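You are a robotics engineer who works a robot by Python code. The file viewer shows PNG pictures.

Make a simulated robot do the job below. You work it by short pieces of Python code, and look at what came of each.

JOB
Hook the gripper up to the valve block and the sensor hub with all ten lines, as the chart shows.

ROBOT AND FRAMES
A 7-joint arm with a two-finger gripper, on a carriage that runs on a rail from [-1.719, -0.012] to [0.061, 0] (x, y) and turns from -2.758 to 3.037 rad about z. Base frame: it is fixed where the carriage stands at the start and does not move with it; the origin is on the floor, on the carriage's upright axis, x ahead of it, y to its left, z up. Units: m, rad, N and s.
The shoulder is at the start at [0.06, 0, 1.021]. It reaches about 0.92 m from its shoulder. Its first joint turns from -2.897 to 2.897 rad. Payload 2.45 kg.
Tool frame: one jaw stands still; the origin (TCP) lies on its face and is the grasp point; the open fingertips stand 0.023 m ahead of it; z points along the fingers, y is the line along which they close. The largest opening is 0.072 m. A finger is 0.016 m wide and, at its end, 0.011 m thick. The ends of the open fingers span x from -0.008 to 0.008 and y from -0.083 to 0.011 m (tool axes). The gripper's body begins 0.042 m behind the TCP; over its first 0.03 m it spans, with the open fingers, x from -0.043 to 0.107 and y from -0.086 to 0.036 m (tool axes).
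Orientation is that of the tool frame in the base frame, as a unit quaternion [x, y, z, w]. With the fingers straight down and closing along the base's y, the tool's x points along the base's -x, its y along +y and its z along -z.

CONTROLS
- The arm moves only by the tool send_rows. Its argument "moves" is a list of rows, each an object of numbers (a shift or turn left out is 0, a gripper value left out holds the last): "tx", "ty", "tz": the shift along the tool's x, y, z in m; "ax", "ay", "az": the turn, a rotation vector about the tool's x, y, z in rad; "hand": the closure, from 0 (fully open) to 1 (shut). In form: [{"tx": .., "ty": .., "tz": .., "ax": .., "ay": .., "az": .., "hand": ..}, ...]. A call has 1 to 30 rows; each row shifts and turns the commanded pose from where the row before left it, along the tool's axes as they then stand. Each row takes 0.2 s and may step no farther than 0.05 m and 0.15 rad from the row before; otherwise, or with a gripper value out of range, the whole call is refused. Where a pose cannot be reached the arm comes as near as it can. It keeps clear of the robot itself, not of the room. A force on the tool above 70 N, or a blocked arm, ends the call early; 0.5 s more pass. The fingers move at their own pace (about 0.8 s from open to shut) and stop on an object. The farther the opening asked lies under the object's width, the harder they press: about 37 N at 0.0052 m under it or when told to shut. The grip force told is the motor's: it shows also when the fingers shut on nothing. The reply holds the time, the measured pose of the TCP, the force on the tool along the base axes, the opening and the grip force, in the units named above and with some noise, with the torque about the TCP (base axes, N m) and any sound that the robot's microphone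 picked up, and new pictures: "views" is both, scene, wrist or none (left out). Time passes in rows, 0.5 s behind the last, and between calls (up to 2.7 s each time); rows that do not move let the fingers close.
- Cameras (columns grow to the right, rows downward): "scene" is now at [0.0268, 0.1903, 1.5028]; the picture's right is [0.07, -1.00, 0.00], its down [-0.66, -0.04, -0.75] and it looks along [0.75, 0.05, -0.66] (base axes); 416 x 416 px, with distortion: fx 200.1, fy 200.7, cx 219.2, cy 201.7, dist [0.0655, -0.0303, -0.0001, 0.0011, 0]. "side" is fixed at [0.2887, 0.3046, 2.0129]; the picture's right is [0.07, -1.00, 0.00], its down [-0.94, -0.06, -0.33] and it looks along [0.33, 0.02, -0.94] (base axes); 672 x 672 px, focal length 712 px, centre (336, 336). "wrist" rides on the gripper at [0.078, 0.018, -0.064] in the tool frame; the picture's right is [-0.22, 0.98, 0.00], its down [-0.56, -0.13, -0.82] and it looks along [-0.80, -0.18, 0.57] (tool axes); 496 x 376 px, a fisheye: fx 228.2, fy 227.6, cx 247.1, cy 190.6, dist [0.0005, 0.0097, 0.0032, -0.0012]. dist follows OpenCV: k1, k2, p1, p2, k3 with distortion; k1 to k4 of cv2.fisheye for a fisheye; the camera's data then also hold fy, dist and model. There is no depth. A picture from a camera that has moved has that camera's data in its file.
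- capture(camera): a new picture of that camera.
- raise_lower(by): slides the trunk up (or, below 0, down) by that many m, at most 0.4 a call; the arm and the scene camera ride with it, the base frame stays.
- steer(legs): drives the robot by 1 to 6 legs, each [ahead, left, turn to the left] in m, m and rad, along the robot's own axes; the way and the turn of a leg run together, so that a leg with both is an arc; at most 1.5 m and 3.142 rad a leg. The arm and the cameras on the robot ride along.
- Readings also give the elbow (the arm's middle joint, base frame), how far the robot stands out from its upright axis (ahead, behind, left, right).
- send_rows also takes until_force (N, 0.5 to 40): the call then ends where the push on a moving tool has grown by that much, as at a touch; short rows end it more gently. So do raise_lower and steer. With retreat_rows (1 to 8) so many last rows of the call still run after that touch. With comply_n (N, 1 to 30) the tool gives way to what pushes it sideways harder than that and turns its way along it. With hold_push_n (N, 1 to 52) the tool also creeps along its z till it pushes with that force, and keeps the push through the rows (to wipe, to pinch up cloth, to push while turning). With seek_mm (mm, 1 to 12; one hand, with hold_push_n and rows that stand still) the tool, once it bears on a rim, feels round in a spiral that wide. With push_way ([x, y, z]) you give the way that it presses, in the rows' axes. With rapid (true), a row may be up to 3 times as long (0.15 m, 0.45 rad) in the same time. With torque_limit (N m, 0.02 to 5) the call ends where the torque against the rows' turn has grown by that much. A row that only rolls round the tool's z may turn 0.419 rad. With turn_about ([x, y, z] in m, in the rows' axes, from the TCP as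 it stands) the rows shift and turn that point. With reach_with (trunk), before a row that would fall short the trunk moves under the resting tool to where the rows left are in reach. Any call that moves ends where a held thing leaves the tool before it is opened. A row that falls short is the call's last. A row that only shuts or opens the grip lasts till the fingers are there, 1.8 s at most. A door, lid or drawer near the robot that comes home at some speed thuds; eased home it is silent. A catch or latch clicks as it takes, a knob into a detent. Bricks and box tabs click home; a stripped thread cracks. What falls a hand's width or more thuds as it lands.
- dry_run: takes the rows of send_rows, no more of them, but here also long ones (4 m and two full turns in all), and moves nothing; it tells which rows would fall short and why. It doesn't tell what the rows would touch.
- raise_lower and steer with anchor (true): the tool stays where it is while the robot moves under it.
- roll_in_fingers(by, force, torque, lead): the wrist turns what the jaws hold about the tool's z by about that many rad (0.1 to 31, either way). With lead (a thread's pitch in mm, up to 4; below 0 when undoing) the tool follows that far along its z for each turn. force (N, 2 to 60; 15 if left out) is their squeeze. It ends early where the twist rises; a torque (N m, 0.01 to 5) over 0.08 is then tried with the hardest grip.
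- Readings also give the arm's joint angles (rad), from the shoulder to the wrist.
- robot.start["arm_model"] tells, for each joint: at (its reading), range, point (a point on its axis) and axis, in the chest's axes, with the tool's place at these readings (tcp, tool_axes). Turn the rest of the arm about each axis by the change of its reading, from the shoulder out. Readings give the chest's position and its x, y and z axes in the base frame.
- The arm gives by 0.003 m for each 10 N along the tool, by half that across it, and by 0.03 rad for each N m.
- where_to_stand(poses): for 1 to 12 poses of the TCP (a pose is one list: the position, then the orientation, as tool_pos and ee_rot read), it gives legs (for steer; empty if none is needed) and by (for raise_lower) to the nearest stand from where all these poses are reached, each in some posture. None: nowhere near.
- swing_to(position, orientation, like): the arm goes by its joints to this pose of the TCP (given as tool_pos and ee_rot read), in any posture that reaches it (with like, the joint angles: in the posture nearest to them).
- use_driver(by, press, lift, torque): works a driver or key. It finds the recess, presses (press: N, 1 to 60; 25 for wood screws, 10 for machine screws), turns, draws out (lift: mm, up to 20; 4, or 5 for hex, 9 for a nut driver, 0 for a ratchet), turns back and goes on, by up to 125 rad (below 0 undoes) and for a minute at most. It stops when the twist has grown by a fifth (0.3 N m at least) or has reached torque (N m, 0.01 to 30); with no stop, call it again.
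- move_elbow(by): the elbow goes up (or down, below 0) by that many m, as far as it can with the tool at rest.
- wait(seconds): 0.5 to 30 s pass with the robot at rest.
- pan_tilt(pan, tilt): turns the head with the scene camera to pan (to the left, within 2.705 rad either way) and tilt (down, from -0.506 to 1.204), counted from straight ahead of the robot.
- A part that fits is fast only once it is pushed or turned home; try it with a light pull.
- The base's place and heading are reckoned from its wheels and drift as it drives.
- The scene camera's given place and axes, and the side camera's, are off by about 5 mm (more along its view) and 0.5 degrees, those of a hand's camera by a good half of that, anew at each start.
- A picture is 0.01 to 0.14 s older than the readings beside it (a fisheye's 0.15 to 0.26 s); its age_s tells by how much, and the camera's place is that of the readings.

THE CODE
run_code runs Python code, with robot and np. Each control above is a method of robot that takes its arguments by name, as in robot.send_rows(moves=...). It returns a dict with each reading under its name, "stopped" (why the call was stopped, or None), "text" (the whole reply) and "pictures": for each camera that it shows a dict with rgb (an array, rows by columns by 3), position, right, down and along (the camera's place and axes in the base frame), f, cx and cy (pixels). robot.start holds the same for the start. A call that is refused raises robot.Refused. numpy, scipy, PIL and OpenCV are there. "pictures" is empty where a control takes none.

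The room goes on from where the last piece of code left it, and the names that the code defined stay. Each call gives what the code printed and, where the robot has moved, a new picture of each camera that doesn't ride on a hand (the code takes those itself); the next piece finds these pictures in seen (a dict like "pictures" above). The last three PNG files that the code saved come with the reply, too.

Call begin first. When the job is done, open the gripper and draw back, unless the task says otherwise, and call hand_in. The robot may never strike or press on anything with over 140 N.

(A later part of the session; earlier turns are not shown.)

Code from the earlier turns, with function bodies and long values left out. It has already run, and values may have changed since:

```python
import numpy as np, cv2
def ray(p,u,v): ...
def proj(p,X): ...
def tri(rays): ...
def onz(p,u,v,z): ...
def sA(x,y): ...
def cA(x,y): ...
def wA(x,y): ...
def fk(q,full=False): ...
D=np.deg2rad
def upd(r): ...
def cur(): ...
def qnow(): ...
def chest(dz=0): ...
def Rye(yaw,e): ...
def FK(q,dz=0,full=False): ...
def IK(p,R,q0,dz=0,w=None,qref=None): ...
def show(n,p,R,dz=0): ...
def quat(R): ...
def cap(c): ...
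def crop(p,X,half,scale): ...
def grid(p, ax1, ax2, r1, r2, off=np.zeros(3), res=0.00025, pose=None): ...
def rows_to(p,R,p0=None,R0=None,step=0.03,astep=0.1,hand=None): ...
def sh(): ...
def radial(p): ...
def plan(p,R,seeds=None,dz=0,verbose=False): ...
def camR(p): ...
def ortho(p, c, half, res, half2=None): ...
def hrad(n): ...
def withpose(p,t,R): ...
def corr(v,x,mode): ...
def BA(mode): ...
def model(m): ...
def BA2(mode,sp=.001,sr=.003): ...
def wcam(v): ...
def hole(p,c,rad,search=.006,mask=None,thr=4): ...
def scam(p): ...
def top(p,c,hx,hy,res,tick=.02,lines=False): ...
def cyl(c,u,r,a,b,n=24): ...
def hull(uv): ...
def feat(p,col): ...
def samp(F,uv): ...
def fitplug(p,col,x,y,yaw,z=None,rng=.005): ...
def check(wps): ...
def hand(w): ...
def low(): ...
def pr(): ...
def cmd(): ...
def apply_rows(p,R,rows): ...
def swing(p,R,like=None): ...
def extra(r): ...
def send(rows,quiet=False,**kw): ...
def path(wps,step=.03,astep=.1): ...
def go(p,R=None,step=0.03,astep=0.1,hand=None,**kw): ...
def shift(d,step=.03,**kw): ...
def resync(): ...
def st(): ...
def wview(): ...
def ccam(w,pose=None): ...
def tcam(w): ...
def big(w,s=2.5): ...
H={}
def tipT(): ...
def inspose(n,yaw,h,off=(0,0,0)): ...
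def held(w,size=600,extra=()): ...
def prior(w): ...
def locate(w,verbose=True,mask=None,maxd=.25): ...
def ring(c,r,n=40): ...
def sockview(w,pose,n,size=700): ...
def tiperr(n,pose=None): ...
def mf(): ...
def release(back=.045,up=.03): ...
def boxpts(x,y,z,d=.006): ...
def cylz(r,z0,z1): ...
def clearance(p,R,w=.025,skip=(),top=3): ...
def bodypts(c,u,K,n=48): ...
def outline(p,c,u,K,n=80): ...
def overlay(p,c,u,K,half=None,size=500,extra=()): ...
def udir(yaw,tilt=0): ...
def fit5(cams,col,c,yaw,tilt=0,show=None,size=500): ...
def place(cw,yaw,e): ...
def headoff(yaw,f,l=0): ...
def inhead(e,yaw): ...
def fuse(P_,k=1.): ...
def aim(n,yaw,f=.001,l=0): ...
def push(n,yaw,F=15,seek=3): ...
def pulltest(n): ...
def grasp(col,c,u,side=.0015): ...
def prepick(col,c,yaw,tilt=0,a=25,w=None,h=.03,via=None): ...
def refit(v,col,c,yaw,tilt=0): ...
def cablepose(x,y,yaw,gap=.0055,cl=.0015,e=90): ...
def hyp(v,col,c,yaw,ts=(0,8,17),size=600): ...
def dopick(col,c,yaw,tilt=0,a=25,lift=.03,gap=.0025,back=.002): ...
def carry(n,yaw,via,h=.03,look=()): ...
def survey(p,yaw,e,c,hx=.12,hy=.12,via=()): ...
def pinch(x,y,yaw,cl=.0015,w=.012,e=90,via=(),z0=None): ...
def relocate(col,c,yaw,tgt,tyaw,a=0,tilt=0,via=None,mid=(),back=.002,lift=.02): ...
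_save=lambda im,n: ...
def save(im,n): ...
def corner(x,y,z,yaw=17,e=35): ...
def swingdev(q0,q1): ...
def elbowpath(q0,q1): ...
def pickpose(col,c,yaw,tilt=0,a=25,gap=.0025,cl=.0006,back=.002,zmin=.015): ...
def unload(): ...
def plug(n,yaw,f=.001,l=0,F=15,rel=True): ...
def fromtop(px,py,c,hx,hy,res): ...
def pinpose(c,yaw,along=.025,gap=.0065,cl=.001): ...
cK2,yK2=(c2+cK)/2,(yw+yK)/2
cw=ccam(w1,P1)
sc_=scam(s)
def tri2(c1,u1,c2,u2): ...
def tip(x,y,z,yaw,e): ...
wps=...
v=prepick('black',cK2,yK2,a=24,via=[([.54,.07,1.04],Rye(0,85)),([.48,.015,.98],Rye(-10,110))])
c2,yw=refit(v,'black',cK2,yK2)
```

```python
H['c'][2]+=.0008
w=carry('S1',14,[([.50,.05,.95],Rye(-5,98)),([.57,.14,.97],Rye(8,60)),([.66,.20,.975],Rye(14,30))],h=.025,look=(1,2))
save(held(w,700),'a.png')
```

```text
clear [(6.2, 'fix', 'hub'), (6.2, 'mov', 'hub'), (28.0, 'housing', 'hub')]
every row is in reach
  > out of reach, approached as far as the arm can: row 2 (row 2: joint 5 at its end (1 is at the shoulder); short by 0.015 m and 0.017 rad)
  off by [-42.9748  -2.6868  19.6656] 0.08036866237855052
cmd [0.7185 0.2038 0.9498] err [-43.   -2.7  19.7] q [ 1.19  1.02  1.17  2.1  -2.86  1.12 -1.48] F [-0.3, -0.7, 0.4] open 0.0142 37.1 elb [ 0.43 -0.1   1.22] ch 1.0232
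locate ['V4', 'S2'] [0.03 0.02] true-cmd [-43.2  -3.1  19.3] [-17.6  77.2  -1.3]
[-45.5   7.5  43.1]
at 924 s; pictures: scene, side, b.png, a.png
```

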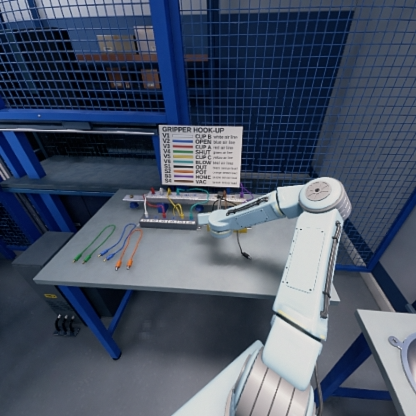

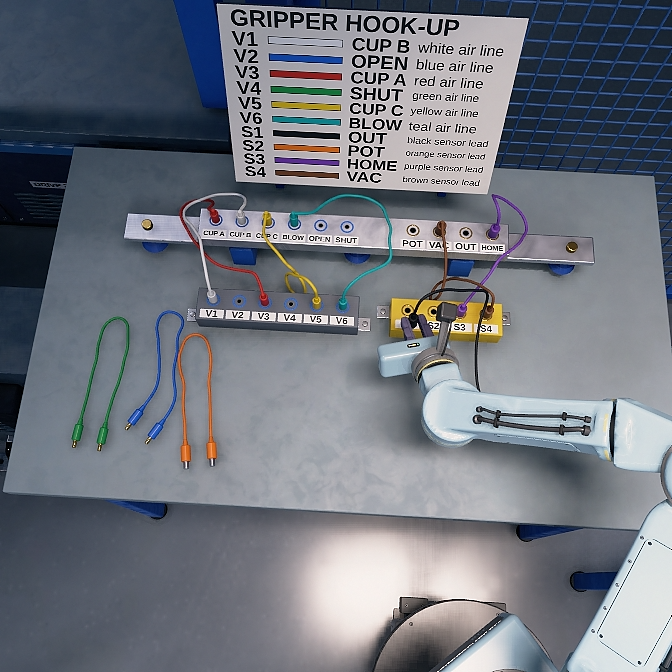

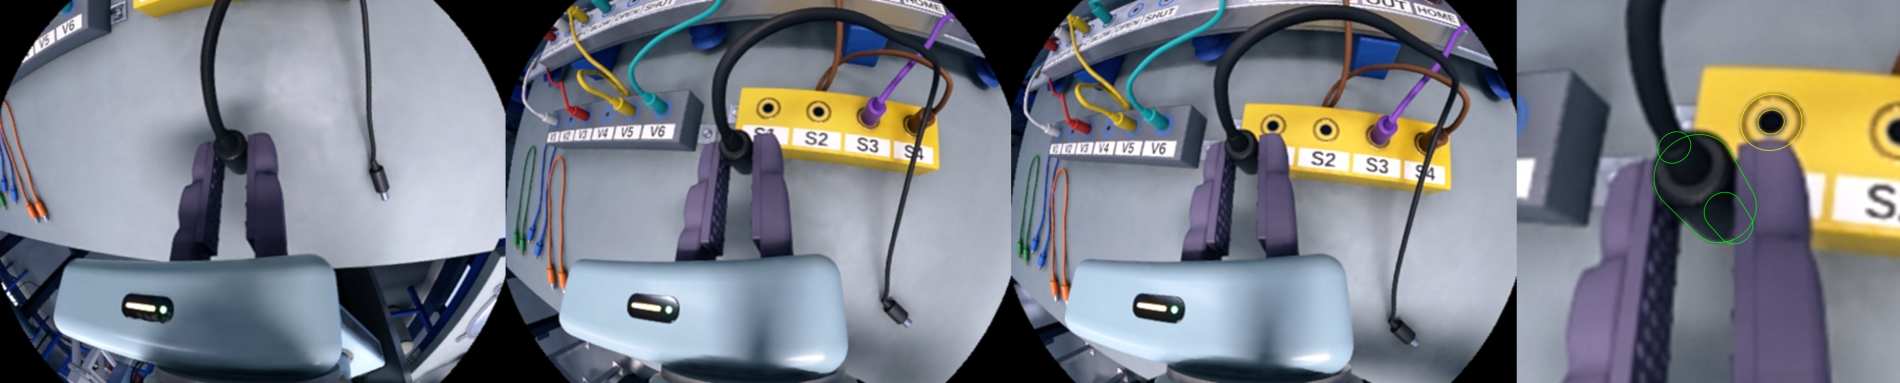

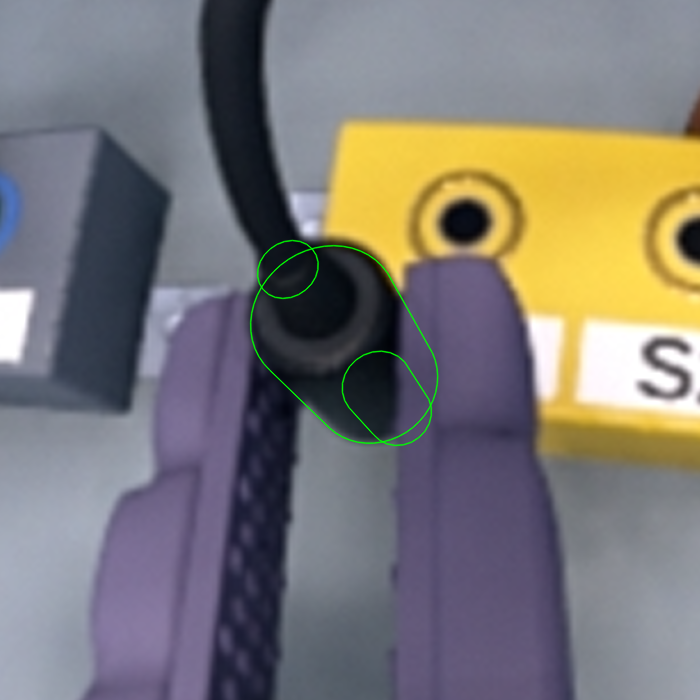

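```python
pS,RS=inspose('S1',14,.03)
q0=qnow()
pm,Rm=np.array([.655,.20,1.0]),Rye(14,30)
for seed in [[.2,.8,-.1,2.,0,-.9,-2.35],[-.1,.8,-.6,2.1,-.06,-.9,-2.3],[.8,.8,.5,2.1,.3,-1.,-2.3],[1.0,.8,.8,2.1,-2.7,1.,-1.5],[.3,.8,0,2.1,-2.8,1.,.8]]:
    q,ep,er=IK(pm,Rm,seed); q2,ep2,er2=IK(pS,RS,q); print(q.round(2),round(ep,4),q2.round(2),round(ep2,4),swingdev(q0,q))
print(robot.start['arm_model'])
```

```text
[ 0.29  0.51 -0.13  2.15  0.19 -0.65 -2.91] 0.0 [ 0.32  0.72 -0.13  1.98  0.2  -0.82 -2.83] 0.0 (array([0.5439, 0.2   , 0.8412]), array([0.6764, 0.2406, 1.    ]))
[-0.09  0.59 -0.61  2.15 -0.11 -0.69 -2.44] 0.0 [-0.02  0.81 -0.61  1.98  0.   -0.87 -2.35] 0.0 (array([0.5401, 0.1997, 0.8   ]), array([0.6764, 0.2133, 1.    ]))
[ 0.36  0.51 -0.03  2.15  0.25 -0.65 -3.  ] 0.0 [ 0.4   0.72 -0.03  1.98  0.24 -0.82 -2.92] 0.0 (array([0.5442, 0.2   , 0.8489]), array([0.6764, 0.246 , 1.    ]))
[ 1.01  0.66  0.82  2.15 -2.82  0.83 -1.  ] 0.0 [ 1.15  1.08  1.13  1.95 -2.86  1.05 -1.51] 0.0042 (array([0.655 , 0.2   , 0.9692]), array([0.6764, 0.2072, 1.    ]))
[ 0.93  0.62  0.72  2.15 -2.86  0.78 -0.88] 0.0 [ 1.15  1.08  1.13  1.95 -2.86  1.05 -1.51] 0.0042 (array([0.655 , 0.2   , 0.9687]), array([0.6764, 0.2101, 1.    ]))
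{'at': [0.51086, -0.15586, 0.00489, 1.86942, -0.5229, 1.71479, -1.02957], 'range': [[-2.86234, 2.86234], [-1.46608, 2.05949], [-2.56563, 2.56563], [0.03491, 2.56563], [-2.86234, 2.86234], [-2.86234, 2.86234], [-3.00197, 3.00197]], 'point': [[0.06, 0.0, -0.1684], [0.06, 0.0, 0.0], [0.0435, 0.0093, 0.1203], [0.0381, 0.0125, 0.4069], [0.1327, -0.0399, 0.43], [0.3235, -0.1457, 0.3987], [0.3235, -0.1457, 0.3287]], 'axis': [[0.0, 0.0, -1.0], [0.489, 0.8723, 0.0], [-0.1354, 0.0759, 0.9879], [0.4848, 0.8746, -0.0008], [0.8657, -0.4799, -0.1423], [0.7427, 0.4457, -0.4998], [0.0004, 0.0002, -1.0]], 'slides': [False, False, False, False, False, False, False], 'tcp': [0.3235, -0.1456, 0.2171], 'tool_axes': [[-1.0, 0.0007, -0.0004], [0.0007, 1.0, 0.0002], [0.0004, 0.0002, -1.0]]}
at 924 s; pictures: none, as the robot has not moved
```

```python
for yw_ in [-25,-15,-5,5,14,22,30,38]:
    out=[]
    for q3 in (1.1,.6,.2):
        q,ep,er=IK(*inspose('S1',yw_,-.012),[q0[0],1.,q3,2.,-2.6,1.,-1.2],w=np.array([0,0,10,0,0,0,0])*1e-2); out.append((q.round(2).tolist(),round(ep,4)))
    print(yw_,out)
for e in (45,50,55,60,65):
    pm,Rm=np.array([.60,.17,1.02]),Rye(12,e)
    qa,ep,_=IK(pm,Rm,[.9,.6,.6,2.1,-2.,.6,-1.5],w=np.array([0,0,10,0,0,0,0])*1e-2)
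    for seed in ([0,.6,-.5,2.1,-1.,-.4,-1.5],[.3,.6,0,2.1,-1.5,-.1,-1.2],[0,.6,-.4,2.1,-1.7,-.3,-.7]):
        qb,ep2,_=IK(pm,Rm,seed,w=np.array([0,0,10,0,0,0,0])*1e-2); lo,hi=swingdev(qa,qb)
        print(e,qa.round(2),qb.round(2),round(ep2,4),(lo-pm).round(3),(hi-pm).round(3))
```

```text
-25 [([0.8, 1.15, 0.96, 1.78, -2.86, 1.85, -1.47], np.float64(0.0001)), ([0.6, 0.97, 0.6, 1.78, -2.56, 1.52, -1.15], np.float64(0.0)), ([0.33, 0.88, 0.2, 1.78, -2.33, 1.21, -0.89], np.float64(0.0))]
-15 [([0.84, 1.09, 0.91, 1.87, -2.86, 1.63, -1.36], np.float64(0.0003)), ([0.66, 0.94, 0.6, 1.87, -2.69, 1.39, -1.08], np.float64(0.0)), ([0.38, 0.85, 0.2, 1.87, -2.54, 1.12, -0.78], np.float64(0.0))]
-5 [([0.83, 1.0, 0.78, 1.92, -2.86, 1.35, -1.18], np.float64(0.0011)), ([0.72, 0.92, 0.6, 1.93, -2.84, 1.26, -1.01], np.float64(0.0)), ([0.44, 0.83, 0.2, 1.93, -2.78, 1.05, -0.67], np.float64(0.0))]
5 [([0.86, 0.95, 0.74, 1.94, -2.86, 1.11, -1.12], np.float64(0.005)), ([0.74, 0.88, 0.56, 1.94, -2.86, 1.05, -0.95], np.float64(0.0046)), ([0.62, 0.84, 0.4, 1.94, -2.86, 0.98, -0.8], np.float64(0.0047))]
14 [([1.12, 1.13, 1.08, 1.93, -2.86, 1.03, -1.5], np.float64(0.0078)), ([1.06, 1.05, 0.97, 1.93, -2.86, 0.99, -1.37], np.float64(0.0078)), ([1.0, 0.99, 0.87, 1.93, -2.86, 0.95, -1.26], np.float64(0.008))]
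22 [([1.29, 1.43, 1.38, 1.93, -2.86, 1.0, -1.96], np.float64(0.0061)), ([1.27, 1.34, 1.31, 1.93, -2.86, 0.95, -1.84], np.float64(0.0062)), ([1.25, 1.28, 1.25, 1.92, -2.86, 0.92, -1.74], np.float64(0.0065))]
30 [([1.35, 1.56, 1.47, 1.92, -2.86, 0.9, -2.14], np.float64(0.0017)), ([1.34, 1.47, 1.39, 1.92, -2.86, 0.83, -2.0], np.float64(0.0024)), ([1.32, 1.42, 1.35, 1.92, -2.86, 0.8, -1.92], np.float64(0.0029))]
38 [([1.35, 1.42, 1.32, 1.89, -2.86, 0.6, -1.9], np.float64(0.0003)), ([1.34, 1.39, 1.3, 1.88, -2.86, 0.58, -1.85], np.float64(0.0008)), ([1.34, 1.37, 1.28, 1.88, -2.86, 0.56, -1.82], np.float64(0.0012))]
45 [ 0.9   0.39  0.6   2.21 -2.33  0.37 -1.03] [-0.    0.37 -0.5   2.21 -0.5  -0.25 -2.4 ] 0.0 [-0.028 -0.007 -0.044] [-0.     0.002  0.   ]
45 [ 0.9   0.39  0.6   2.21 -2.33  0.37 -1.03] [ 0.45  0.33  0.04  2.21 -2.86  0.22 -0.34] 0.0001 [-0.    -0.    -0.004] [0.002 0.003 0.   ]
45 [ 0.9   0.39  0.6   2.21 -2.33  0.37 -1.03] [ 0.37  0.33 -0.04  2.2  -2.86  0.21 -0.32] 0.0011 [-0.    -0.    -0.005] [0.002 0.004 0.001]
50 [ 0.9   0.39  0.6   2.16 -1.88  0.3  -1.44] [ 0.    0.37 -0.5   2.16 -1.16 -0.16 -1.79] 0.0 [-0.008 -0.002 -0.029] [-0. -0.  0.]
50 [ 0.9   0.39  0.6   2.16 -1.88  0.3  -1.44] [ 0.41  0.33  0.    2.16 -2.44  0.07 -0.68] 0.0 [-0.    -0.    -0.004] [0.004 0.003 0.   ]
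50 [ 0.9   0.39  0.6   2.16 -1.88  0.3  -1.44] [ 0.08  0.36 -0.4   2.16 -1.05 -0.12 -1.93] 0.0 [-0.009 -0.001 -0.025] [-0.  0.  0.]
55 [ 0.9   0.39  0.6   2.11 -1.37  0.31 -1.95] [ 0.01  0.38 -0.5   2.11 -2.03 -0.19 -0.9 ] 0.0 [-0.    -0.    -0.014] [0.012 0.005 0.   ]
55 [ 0.9   0.39  0.6   2.11 -1.37  0.31 -1.95] [ 0.3   0.34 -0.15  2.11 -2.86 -0.1  -0.17] 0.0003 [ 0. -0. -0.] [0.016 0.013 0.003]
55 [ 0.9   0.39  0.6   2.11 -1.37  0.31 -1.95] [ 0.09  0.36 -0.4   2.11 -2.2  -0.16 -0.77] 0.0 [ 0.    -0.    -0.009] [0.013 0.007 0.   ]
60 [ 0.89  0.41  0.6   2.05 -1.02  0.39 -2.34] [ 0.02  0.39 -0.5   2.05 -2.41 -0.31 -0.47] 0.0 [ 0.    -0.    -0.002] [0.031 0.015 0.   ]
60 [ 0.89  0.41  0.6   2.05 -1.02  0.39 -2.34] [ 0.27  0.35 -0.19  2.05 -2.86 -0.25 -0.09] 0.0003 [ 0. -0. -0.] [0.031 0.022 0.012]
60 [ 0.89  0.41  0.6   2.05 -1.02  0.39 -2.34] [ 0.09  0.37 -0.4   2.05 -2.56 -0.28 -0.35] 0.0 [ 0. -0. -0.] [0.031 0.018 0.003]
65 [ 0.89  0.42  0.6   2.   -0.83  0.5  -2.58] [ 0.02  0.4  -0.5   2.   -2.54 -0.44 -0.28] 0.0 [ 0.    -0.003 -0.   ] [0.05  0.026 0.009]
65 [ 0.89  0.42  0.6   2.   -0.83  0.5  -2.58] [ 0.26  0.37 -0.2   2.   -2.86 -0.4  -0.01] 0.0002 [ 0.    -0.002 -0.   ] [0.049 0.033 0.022]
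65 [ 0.89  0.42  0.6   2.   -0.83  0.5  -2.58] [ 0.1   0.39 -0.4   2.   -2.66 -0.42 -0.18] 0.0 [ 0.    -0.003  0.   ] [0.049 0.028 0.014]
at 924 s; pictures: none, as the robot has not moved
```

```python
t,R=cur(); swing(np.array([.665,.20,.98]),Rye(13,31),qnow()); st()
pm,Rm=np.array([.60,.17,1.02]),Rye(12,51)
if check([(pm,Rm)]):
    go(pm,Rm,step=.015,astep=.07); st()
    qb,ep,_=IK(pm,Rm,[0,.37,-.5,2.16,-1.16,-.16,-1.79],w=np.array([0,0,10,0,0,0,0])*1e-2); lo,hi=swingdev(qnow(),qb); print(qb.round(2),lo-pm,hi-pm)
    if (lo-pm).min()>-.05:
        swing(pm,Rm,qb); st()
        w=carry('S1',14,[([.66,.20,.975],Rye(14,30))],h=.025,look=(0,)); save(held(w,700),'a.png')
```

```text
cmd [0.665 0.2   0.98 ] err [-0.5  0.2  0.1] q [ 1.18  0.93  1.14  2.11 -2.75  1.06 -1.43] F [0.1, -0.2, -0.3] open 0.0142 37.4 elb [ 0.42 -0.09  1.25] ch 1.0232
every row is in reach
cmd [0.6  0.17 1.02] err [-0.4  1.3  0.9] q [ 1.31  0.67  1.24  2.15 -1.93  0.79 -1.8 ] F [-0.3, 0.2, -0.5] open 0.0142 37.2 elb [ 0.34 -0.09  1.33] ch 1.023
[ 0.    0.37 -0.5   2.15 -1.35 -0.15 -1.6 ] [-0.0155  0.     -0.0846] [0.0011 0.0137 0.    ]
at 927 s; pictures: scene, side
```

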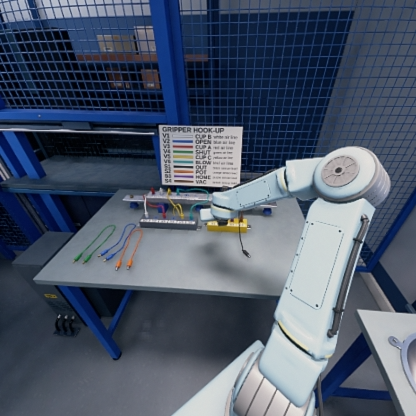

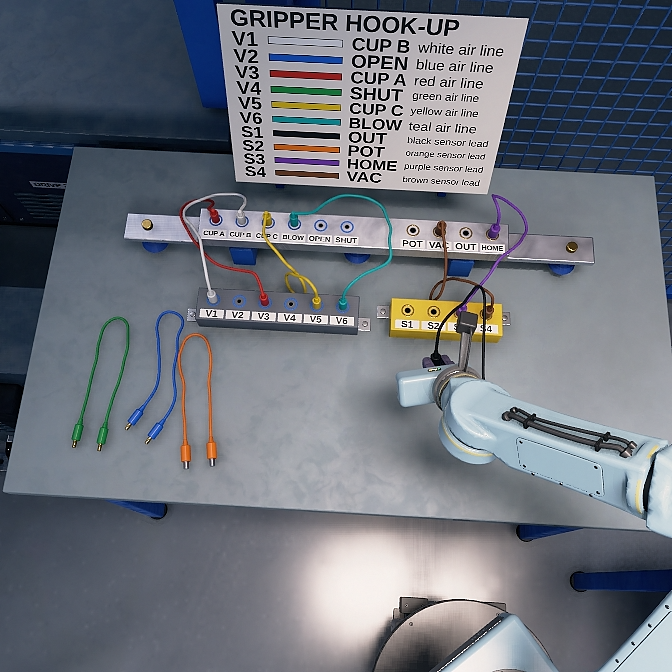

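```python
W3=np.array([0,0,10,0,0,0,0])*1e-2
good=True
for seed in ([.9,.39,.6,2.16,-1.8,.3,-1.5],[.55,.33,.2,2.16,-1.7,.1,-1.5],[0,.37,-.5,2.16,-1.3,-.16,-1.65]):
    qb,ep,_=IK(pm,Rm,seed,w=W3); lo,hi=swingdev(qnow(),qb); print(qb.round(2),(lo-pm).round(3),(hi-pm).round(3))
    if (lo-pm).min()<-.04: good=False; break
    swing(pm,Rm,qb); st()
if good:
    w=carry('S1',14,[([.66,.20,.975],Rye(14,30))],h=.025,look=(0,)); save(held(w,700),'a.png')
```

```text
[ 0.9   0.39  0.6   2.15 -1.77  0.3  -1.54] [-0.    -0.    -0.018] [0.001 0.006 0.   ]
cmd [0.6  0.17 1.02] err [0.8 1.1 0.4] q [ 0.92  0.4   0.62  2.15 -1.78  0.3  -1.55] F [-0.8, 0.2, -0.5] open 0.0142 36.9 elb [0.29 0.02 1.39] ch 1.023
[ 0.58  0.34  0.2   2.15 -1.81  0.13 -1.36] [-0.    -0.    -0.004] [0.002 0.001 0.   ]
cmd [0.6  0.17 1.02] err [1.1 1.1 0.4] q [ 0.56  0.34  0.18  2.14 -1.78  0.12 -1.4 ] F [0.1, 0.3, -1.1] open 0.0142 37.1 elb [0.27 0.07 1.39] ch 1.0237
[ 0.    0.37 -0.5   2.15 -1.35 -0.16 -1.6 ] [-0.003 -0.001 -0.01 ] [0.    0.001 0.001]
cmd [0.6  0.17 1.02] err [ 0.2 -0.5 -0.3] q [ 0.01  0.37 -0.49  2.15 -1.36 -0.15 -1.6 ] F [0.0, 0.3, -0.7] open 0.0142 36.6 elb [0.25 0.14 1.39] ch 1.0242
clear [(6.2, 'fix', 'hub'), (6.2, 'mov', 'hub'), (28.0, 'housing', 'hub')]
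every row is in reach
cmd [0.7185 0.2038 0.9498] err [ 0.1  1.  -0.1] q [-0.18  0.93 -0.84  1.98 -0.07 -0.94 -2.06] F [-0.3, -0.9, -0.3] open 0.0142 37.1 elb [0.35 0.28 1.25] ch 1.0241
locate ['V4', 'S2', 'OPEN', 'SHUT'] [0.07 0.03 0.04 0.06] true-cmd [-1.   0.6 -0.4] [-1.6 -3.1 -1.3]
[-0.7  0.8 24.6]
at 942 s; pictures: scene, side, b.png, a.png
```

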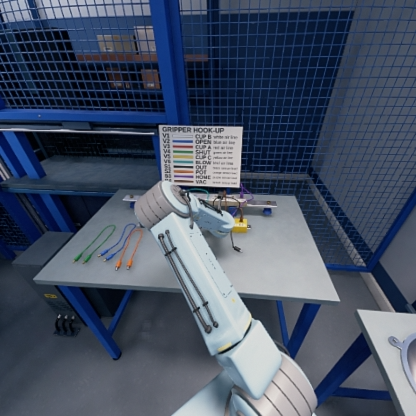

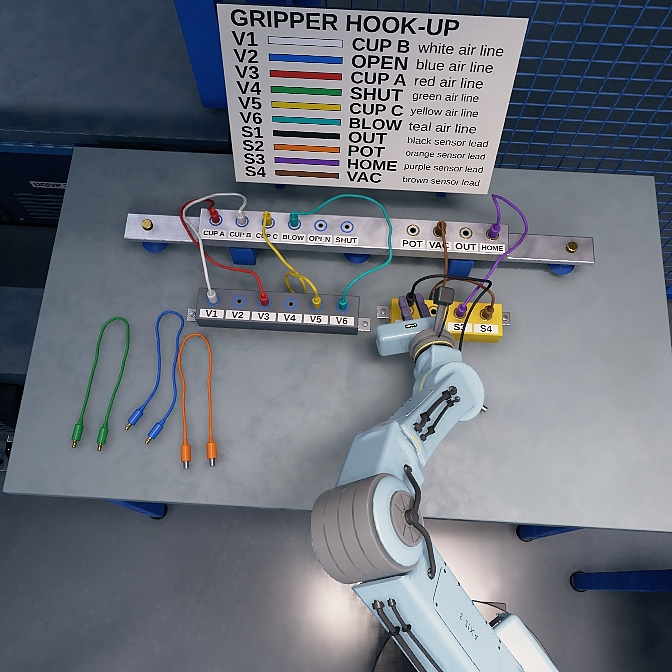

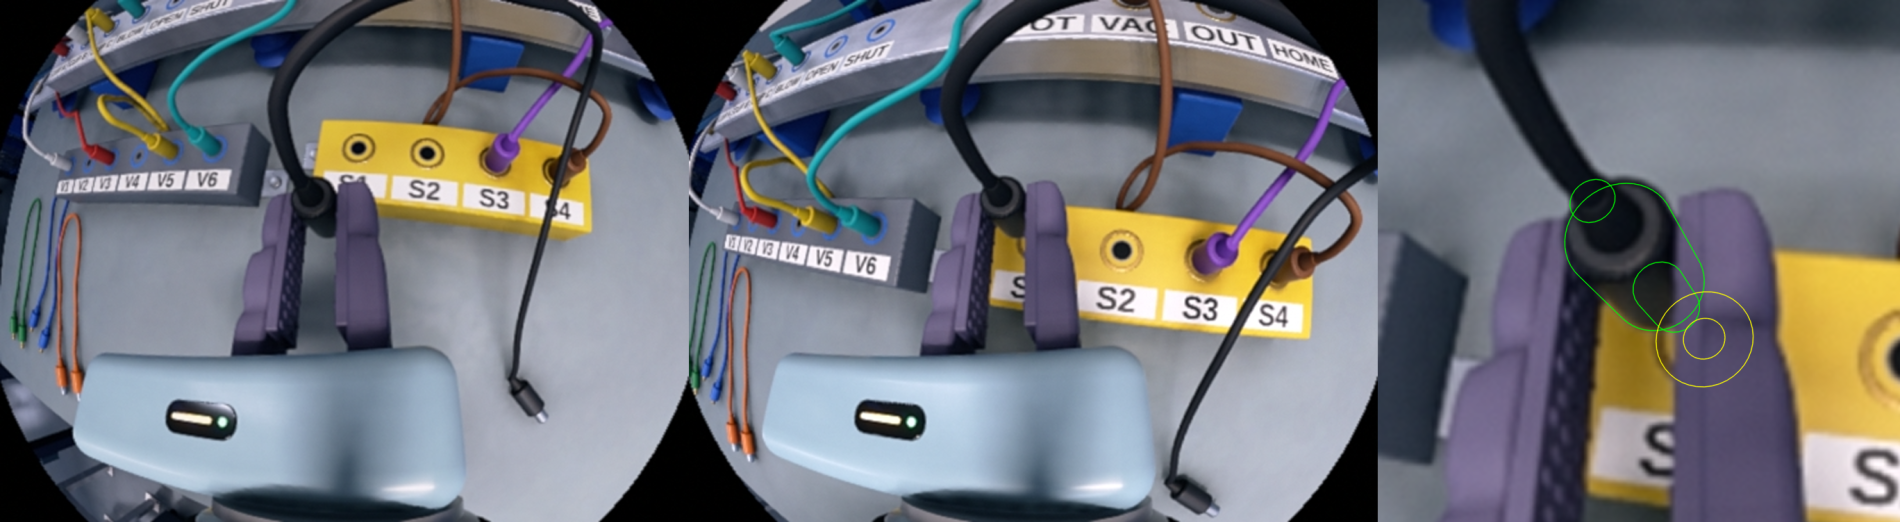

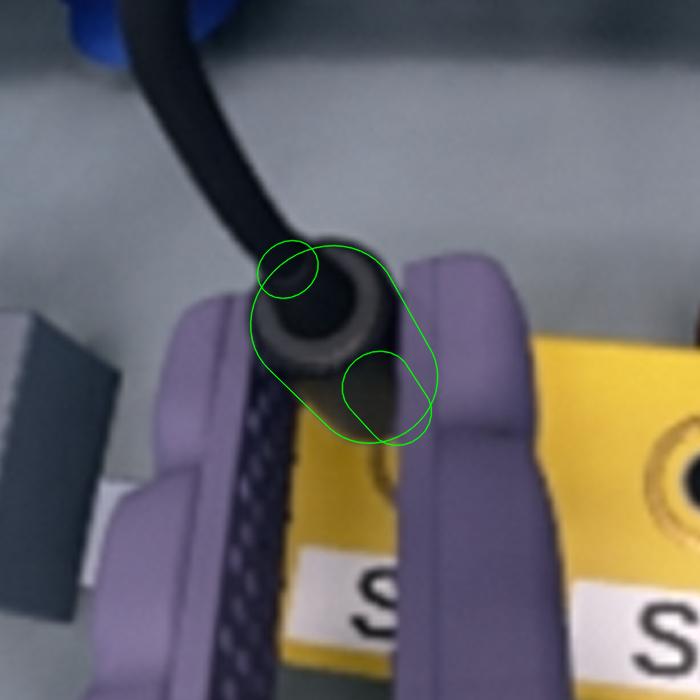

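```python
ok=plug('S1',14,f=.0004); print(ok)
w=wview(); save(big(w,2),'b.png')
```

```text
locate ['S2', 'OPEN'] [0.01 0.01] true-cmd [-0.   0.7  1. ] [0.1 0.3 0.2]
locate ['S2', 'OPEN'] [0.   0.01] true-cmd [ 0.9 -0.1  0.6] [-0.3  0.4  0.2]
touch [ 0.8 -0.7 -6.9] [0.6, 0.0, -0.8] stopped in row 15: the force on the tool
  > the tool went since the first touch: [0.0009, -0.0012, -0.0041]
seated [  2.1   0.  -11.4] [  3.1  -0.8 -11.3] snap False
cmd [0.7211 0.202  0.9126] err [0. 0. 0.] q [-0.14  1.02 -0.8   1.97  0.05 -1.07 -2.02] F [0.2, -0.2, 8.2] open 0.0142 36.7 elb [0.37 0.29 1.21] ch 1.0241
  > heard: snap | stopped in row 16: the force on the tool changed by as much as was asked; the commanded pose now lies on the row's line, as far along as the tool got
second push True [  2.1   0.3 -14. ]
pull [-0.01  0.29  2.95] -> [-0.18 -0.09 -3.8 ] after 2 mm; tip z -13.8 -13.6 HOLDS
cmd [0.6817 0.1879 0.9585] err [-0.7  1.1 -2. ] q [-0.2   0.88 -0.86  2.12 -0.01 -1.1  -2.03] F [-0.2, 0.0, -0.4] open 0.0234 0.1 elb [0.33 0.27 1.26] ch 1.0235
True
at 980 s; pictures: scene, side, a.png, b.png
```

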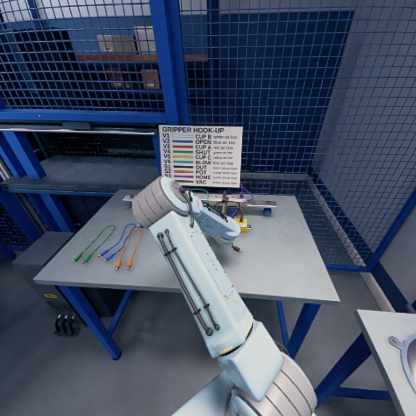

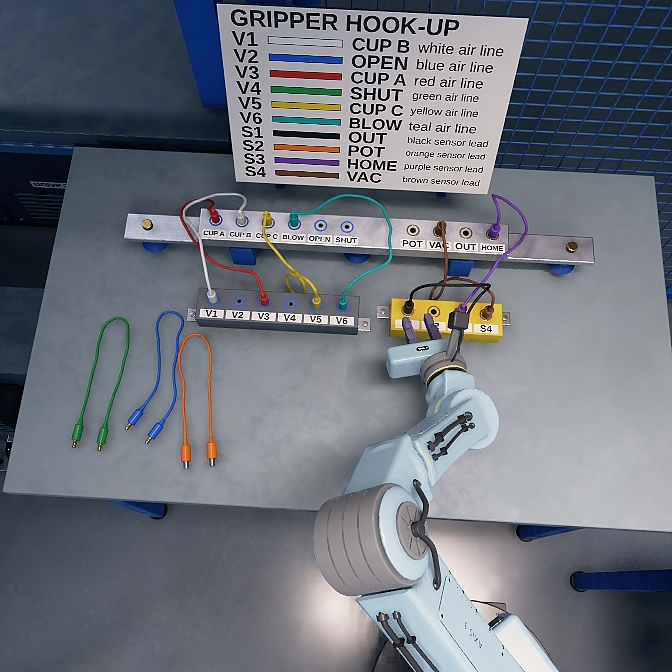

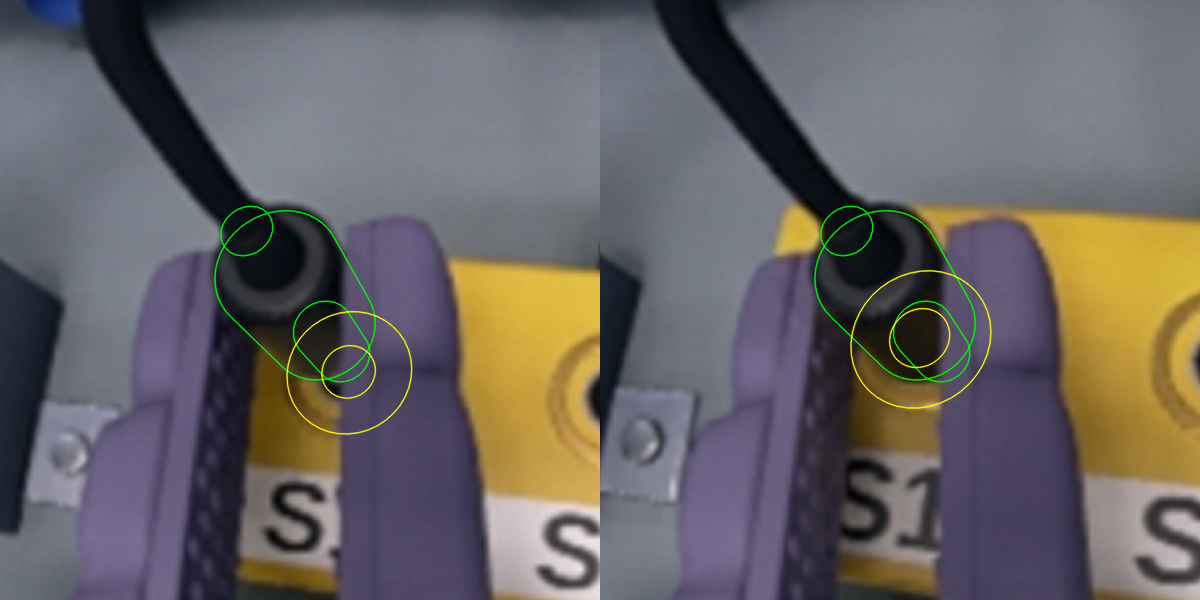

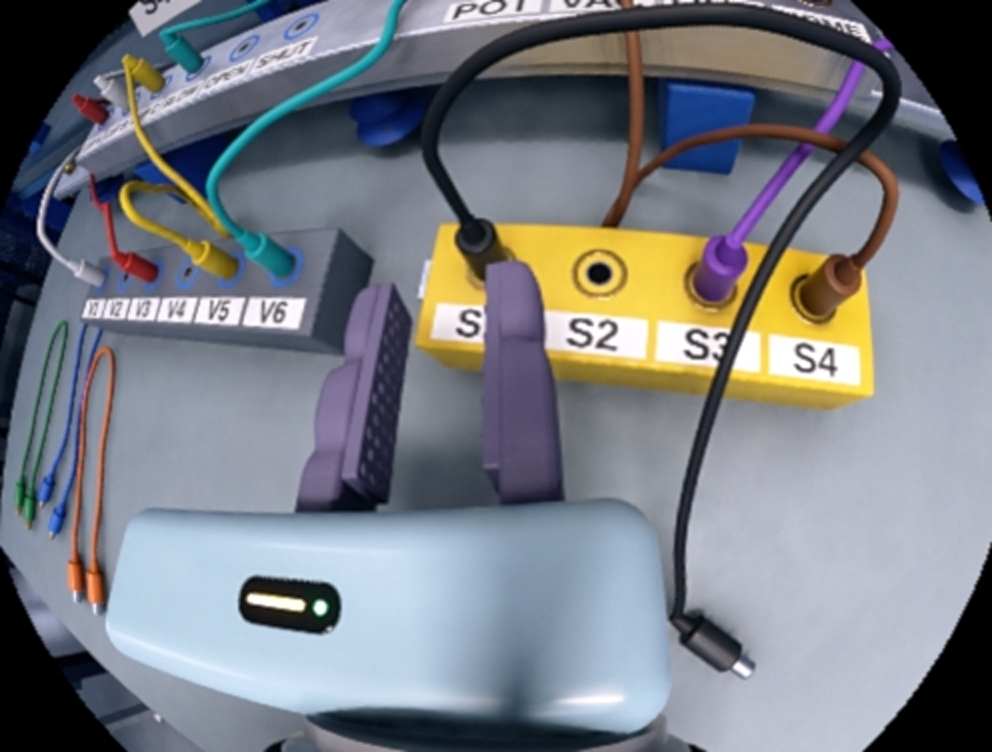

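```python
P_=locate(w,maxd=.35); cw=ccam(w,P_)
c0=onz(cw,355,321.5,.858); pt=onz(cw,375,336,.858); y0=np.rad2deg(np.arctan2(*(c0-pt)[[1,0]])); print(c0,y0)
cK,yK,sc=fitplug(cw,'black',c0[0],c0[1],y0,rng=.004); print(cK,yK,sc)
save(hyp(w,'black',cK,yK),'a.png')
for a in (24,21,18):
    p,R=pickpose('black',cK,yK,0,a); print(a,clearance(p,R), plan(p,R))
```

```text
locate ['V4', 'S2', 'OPEN', 'SHUT'] [0.33 0.06 0.07 0.1 ] true-cmd [-1.1  0.9 -1.4] [-5.1  1.8 -0.1]
[0.5905 0.1013 0.858 ] 60.33295836732823
[0.5905 0.1011 0.858 ] 59.80992383155365 0.277149490391715
24 [(3.7, 'cam', 'hub'), (31.2, 'cam', 'S1'), (39.0, 'cam', 'table')] (array([ 0.1926,  0.8579, -0.3952,  1.6586, -2.8623, -1.11  , -0.5426]), np.float64(3.593166707969901e-07), np.float64(5.611460740544899e-06))
21 [(7.3, 'cam', 'hub'), (34.1, 'cam', 'S1'), (45.1, 'cam', 'table')] (array([ 0.2168,  0.8352, -0.3725,  1.686 , -2.8623, -1.0527, -0.5785]), np.float64(3.277744047473419e-07), np.float64(5.313044339633607e-06))
18 [(12.8, 'cam', 'hub'), (37.4, 'cam', 'S1'), (51.1, 'cam', 'table')] (array([ 0.2445,  0.8132, -0.3459,  1.7131, -2.8623, -0.9958, -0.6149]), np.float64(2.961118257289857e-07), np.float64(4.976444349306086e-06))
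at 980 s; pictures: a.png
```

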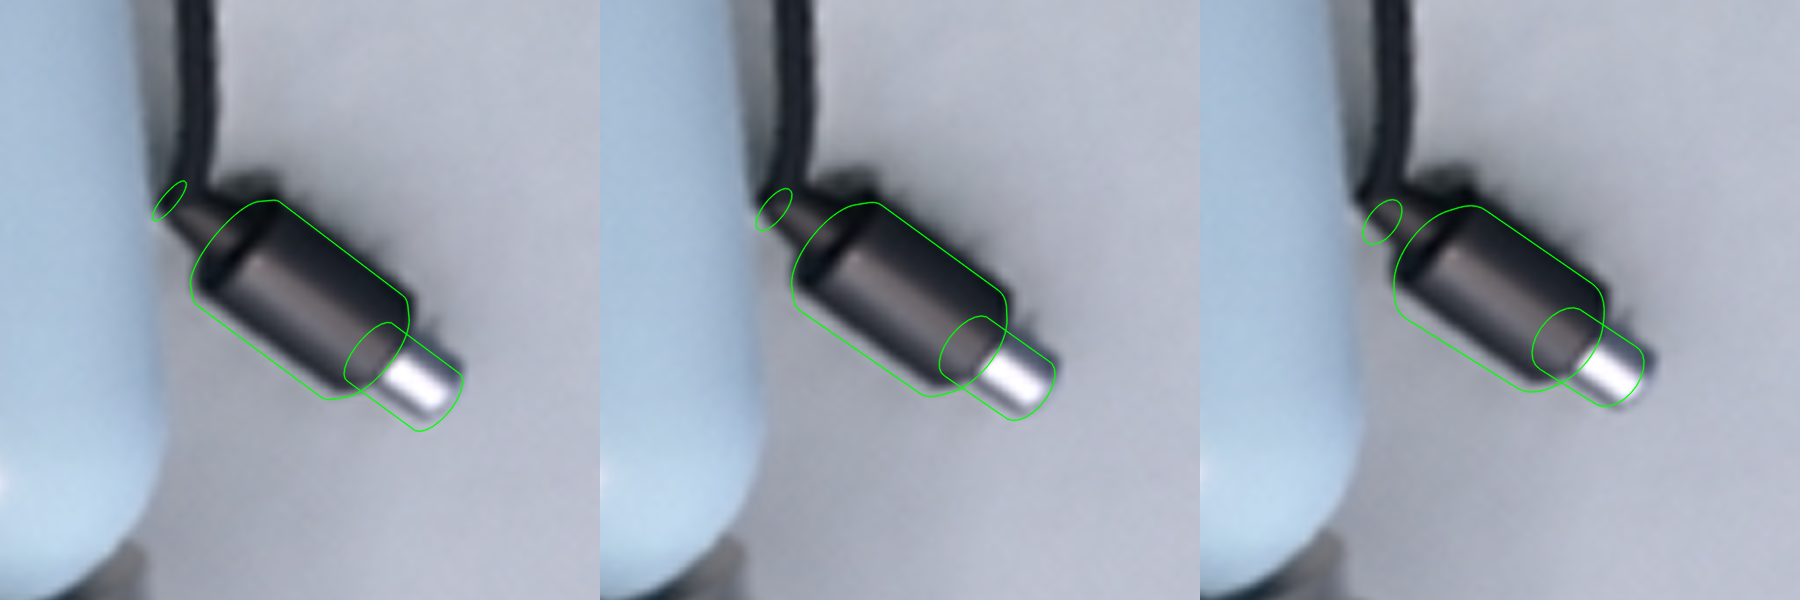

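```python
v=prepick('black',cK,yK,a=19,via=[([.60,.17,1.02],Rye(18,50)),([.55,.13,1.03],Rye(35,85)),([.575,.09,.98],Rye(58,105))])
c2,yw=refit(v,'black',cK,yK)
save(np.hstack([big(v,2)]),'b.png'); save(hyp(v,'black',c2,yw),'a.png')
```

```text
clear [(10.9, 'cam', 'hub'), (36.2, 'cam', 'S1'), (49.1, 'cam', 'table')]
every row is in reach
cmd [0.6036 0.1026 0.905 ] err [-0.3  0.4 -0.7] q [-0.06  0.92 -0.85  1.69 -2.38 -1.17 -0.93] F [0.7, -0.6, 0.5] open 0.0234 0.1 elb [0.37 0.25 1.25] ch 1.0239
refit [-0.5 -1.6  0. ] 61.1 0.245
at 986 s; pictures: scene, side, b.png, a.png
```

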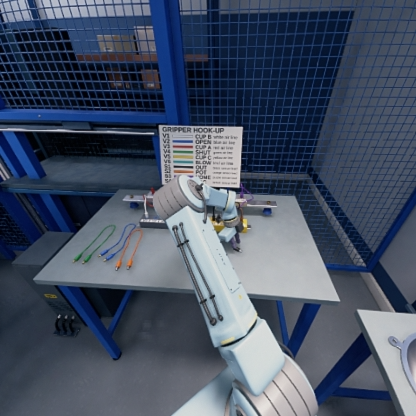

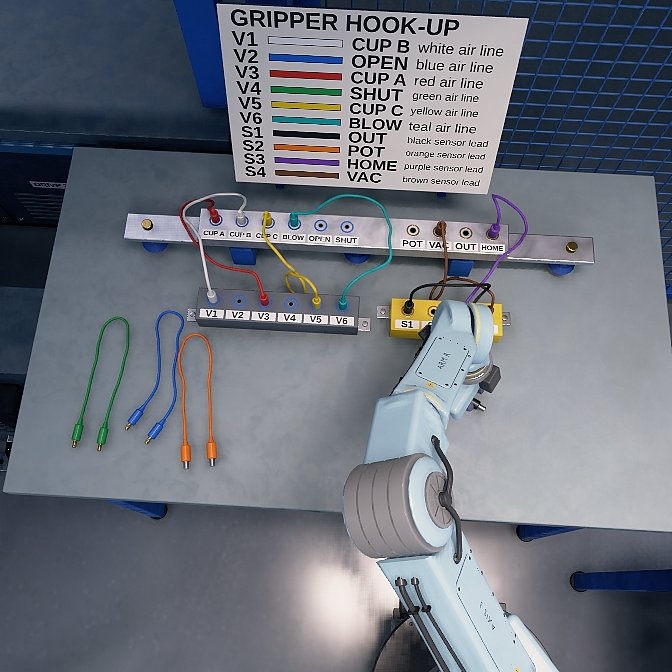

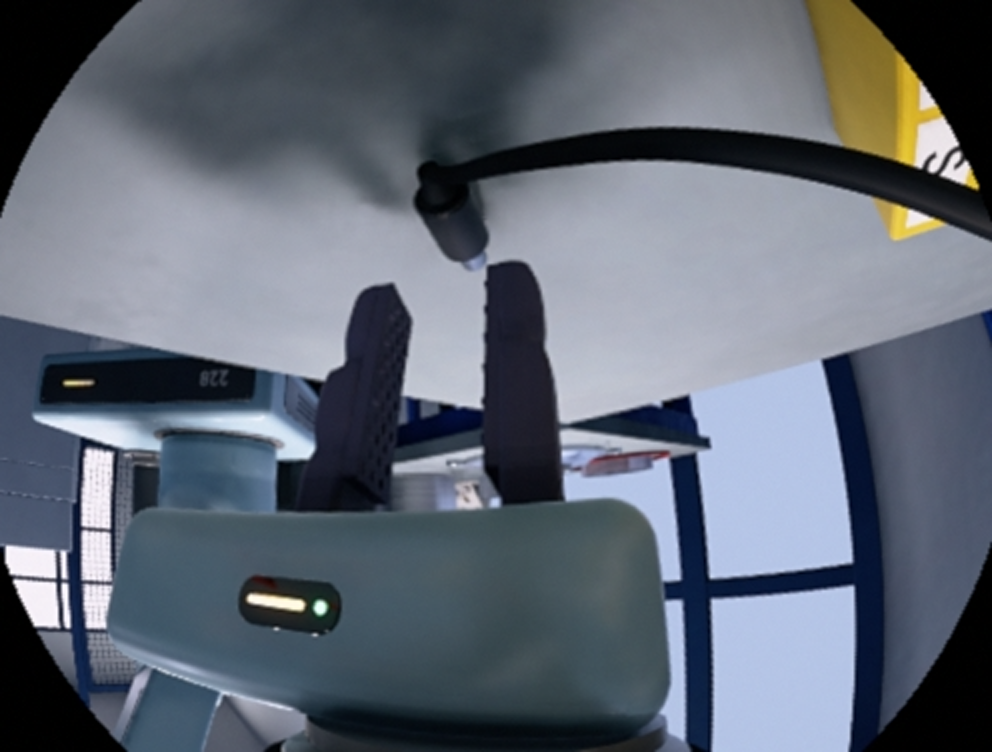

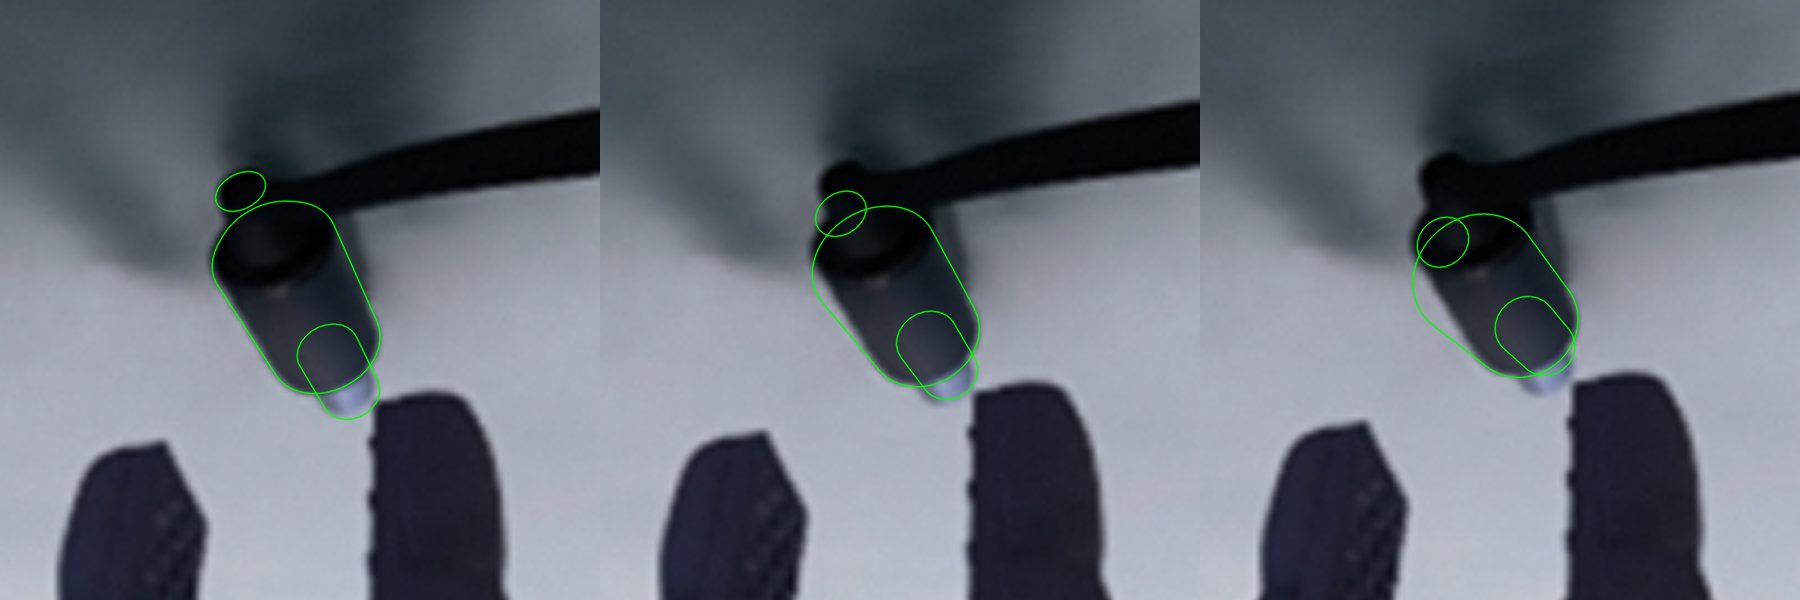

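```python
dopick('black',(2*c2+cK)/3,(yw+yK)/2,a=19); st()
```

```text
cmd [0.6032 0.1017 0.875 ] err [0.7 0.1 1. ] q [-0.04  0.96 -0.82  1.71 -2.37 -1.1  -0.98] F [0.4, 0.2, -0.6] open 0.0234 0.1 elb [0.38 0.24 1.24] ch 1.0239
open 0.0148 36.5 [-0.9, 0.6, 0.3]
held [-0.0019 -0.008   0.0186] 19.0
cmd [0.6019 0.1024 0.905 ] err [-0.1 -1.1 -0.3] q [-0.06  0.92 -0.85  1.7  -2.38 -1.16 -0.96] F [-0.4, 1.6, 0.3] open 0.0148 36.6 elb [0.37 0.25 1.25] ch 1.0239
at 993 s; pictures: scene, side, a.png
```

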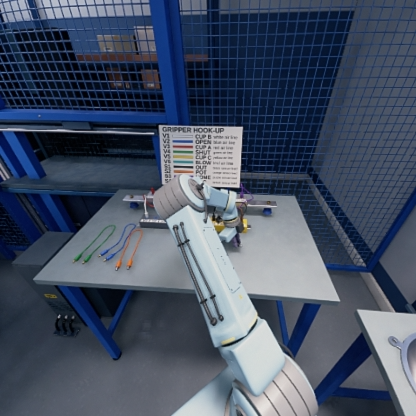

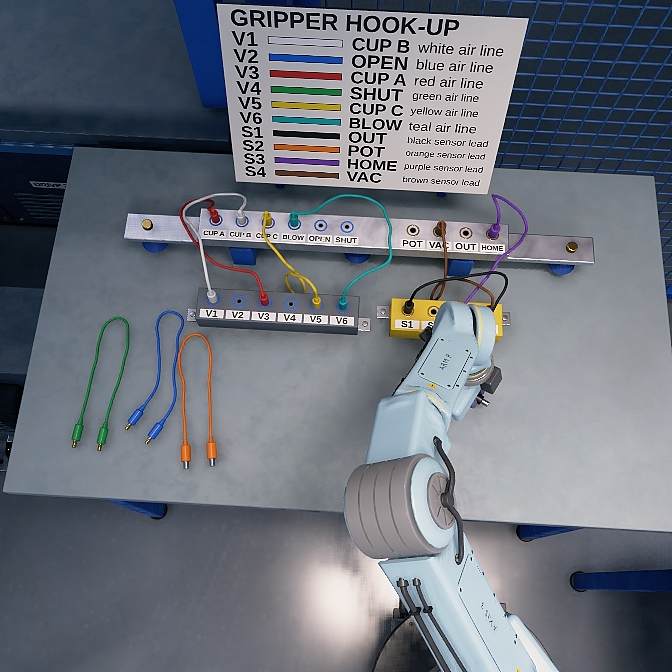

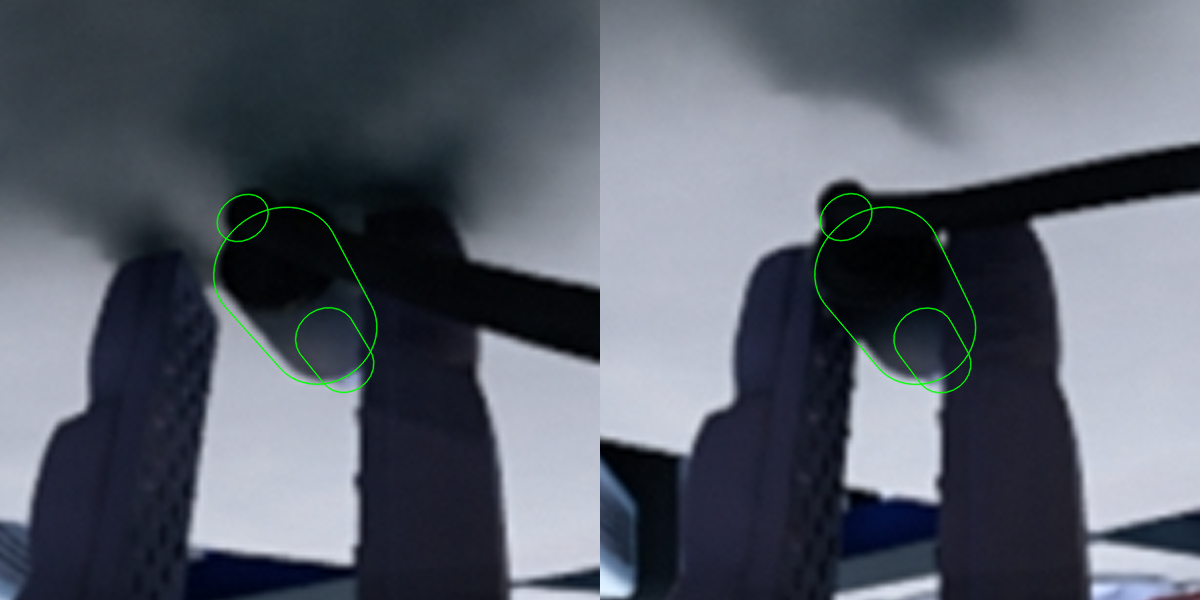

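```python
H['c'][2]+=.0012; H['a']=18; H['u']=np.array([-np.cos(D(18)),0,np.sin(D(18))])
wps=[([.57,.10,1.02],Rye(42,92)),([.63,.09,1.09],Rye(26,55)),([.72,.06,1.09],Rye(26,24)),([.75,.07,1.03],Rye(24,19))]
ws=[]
if check(wps):
    for wp in wps:
        r=send(path([wp],.02,.08)); ws.append(wview()); st()
        if np.linalg.norm(r['wrist_force'])>3.5: print('F',r['wrist_force']); break
save(np.vstack([np.hstack([big(x,1.7) for x in ws[:2]]),np.hstack([big(x,1.7) for x in ws[2:]])]),'b.png'); save(held(ws[-1],700),'a.png')
```

```text
every row is in reach
cmd [0.57 0.1  1.02] err [0.4 0.2 0.8] q [-0.12  0.6  -0.95  1.84 -2.28 -1.2  -0.76] F [-0.5, 0.2, -0.2] open 0.0148 37.2 elb [0.3  0.2  1.35] ch 1.0239
cmd [0.63 0.09 1.09] err [-0.8 -0.8  0.8] q [-0.01  0.39 -0.87  1.93 -1.85 -0.77 -1.12] F [-0.4, 0.1, 0.2] open 0.0148 37.4 elb [0.26 0.13 1.39] ch 1.0236
cmd [0.72 0.06 1.09] err [ 0.8 -0.7  0.9] q [ 0.35  0.53 -0.61  1.9  -0.82 -0.97 -1.96] F [-0.2, 0.7, -0.5] open 0.0148 36.9 elb [0.33 0.09 1.36] ch 1.0236
cmd [0.75 0.07 1.03] err [ 0.5 -0.7 -1.3] q [ 0.38  0.7  -0.55  1.89 -0.49 -1.1  -2.11] F [0.1, 0.0, 0.2] open 0.0148 36.5 elb [0.38 0.11 1.31] ch 1.0236
at 1002 s; pictures: scene, side, b.png, a.png
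```

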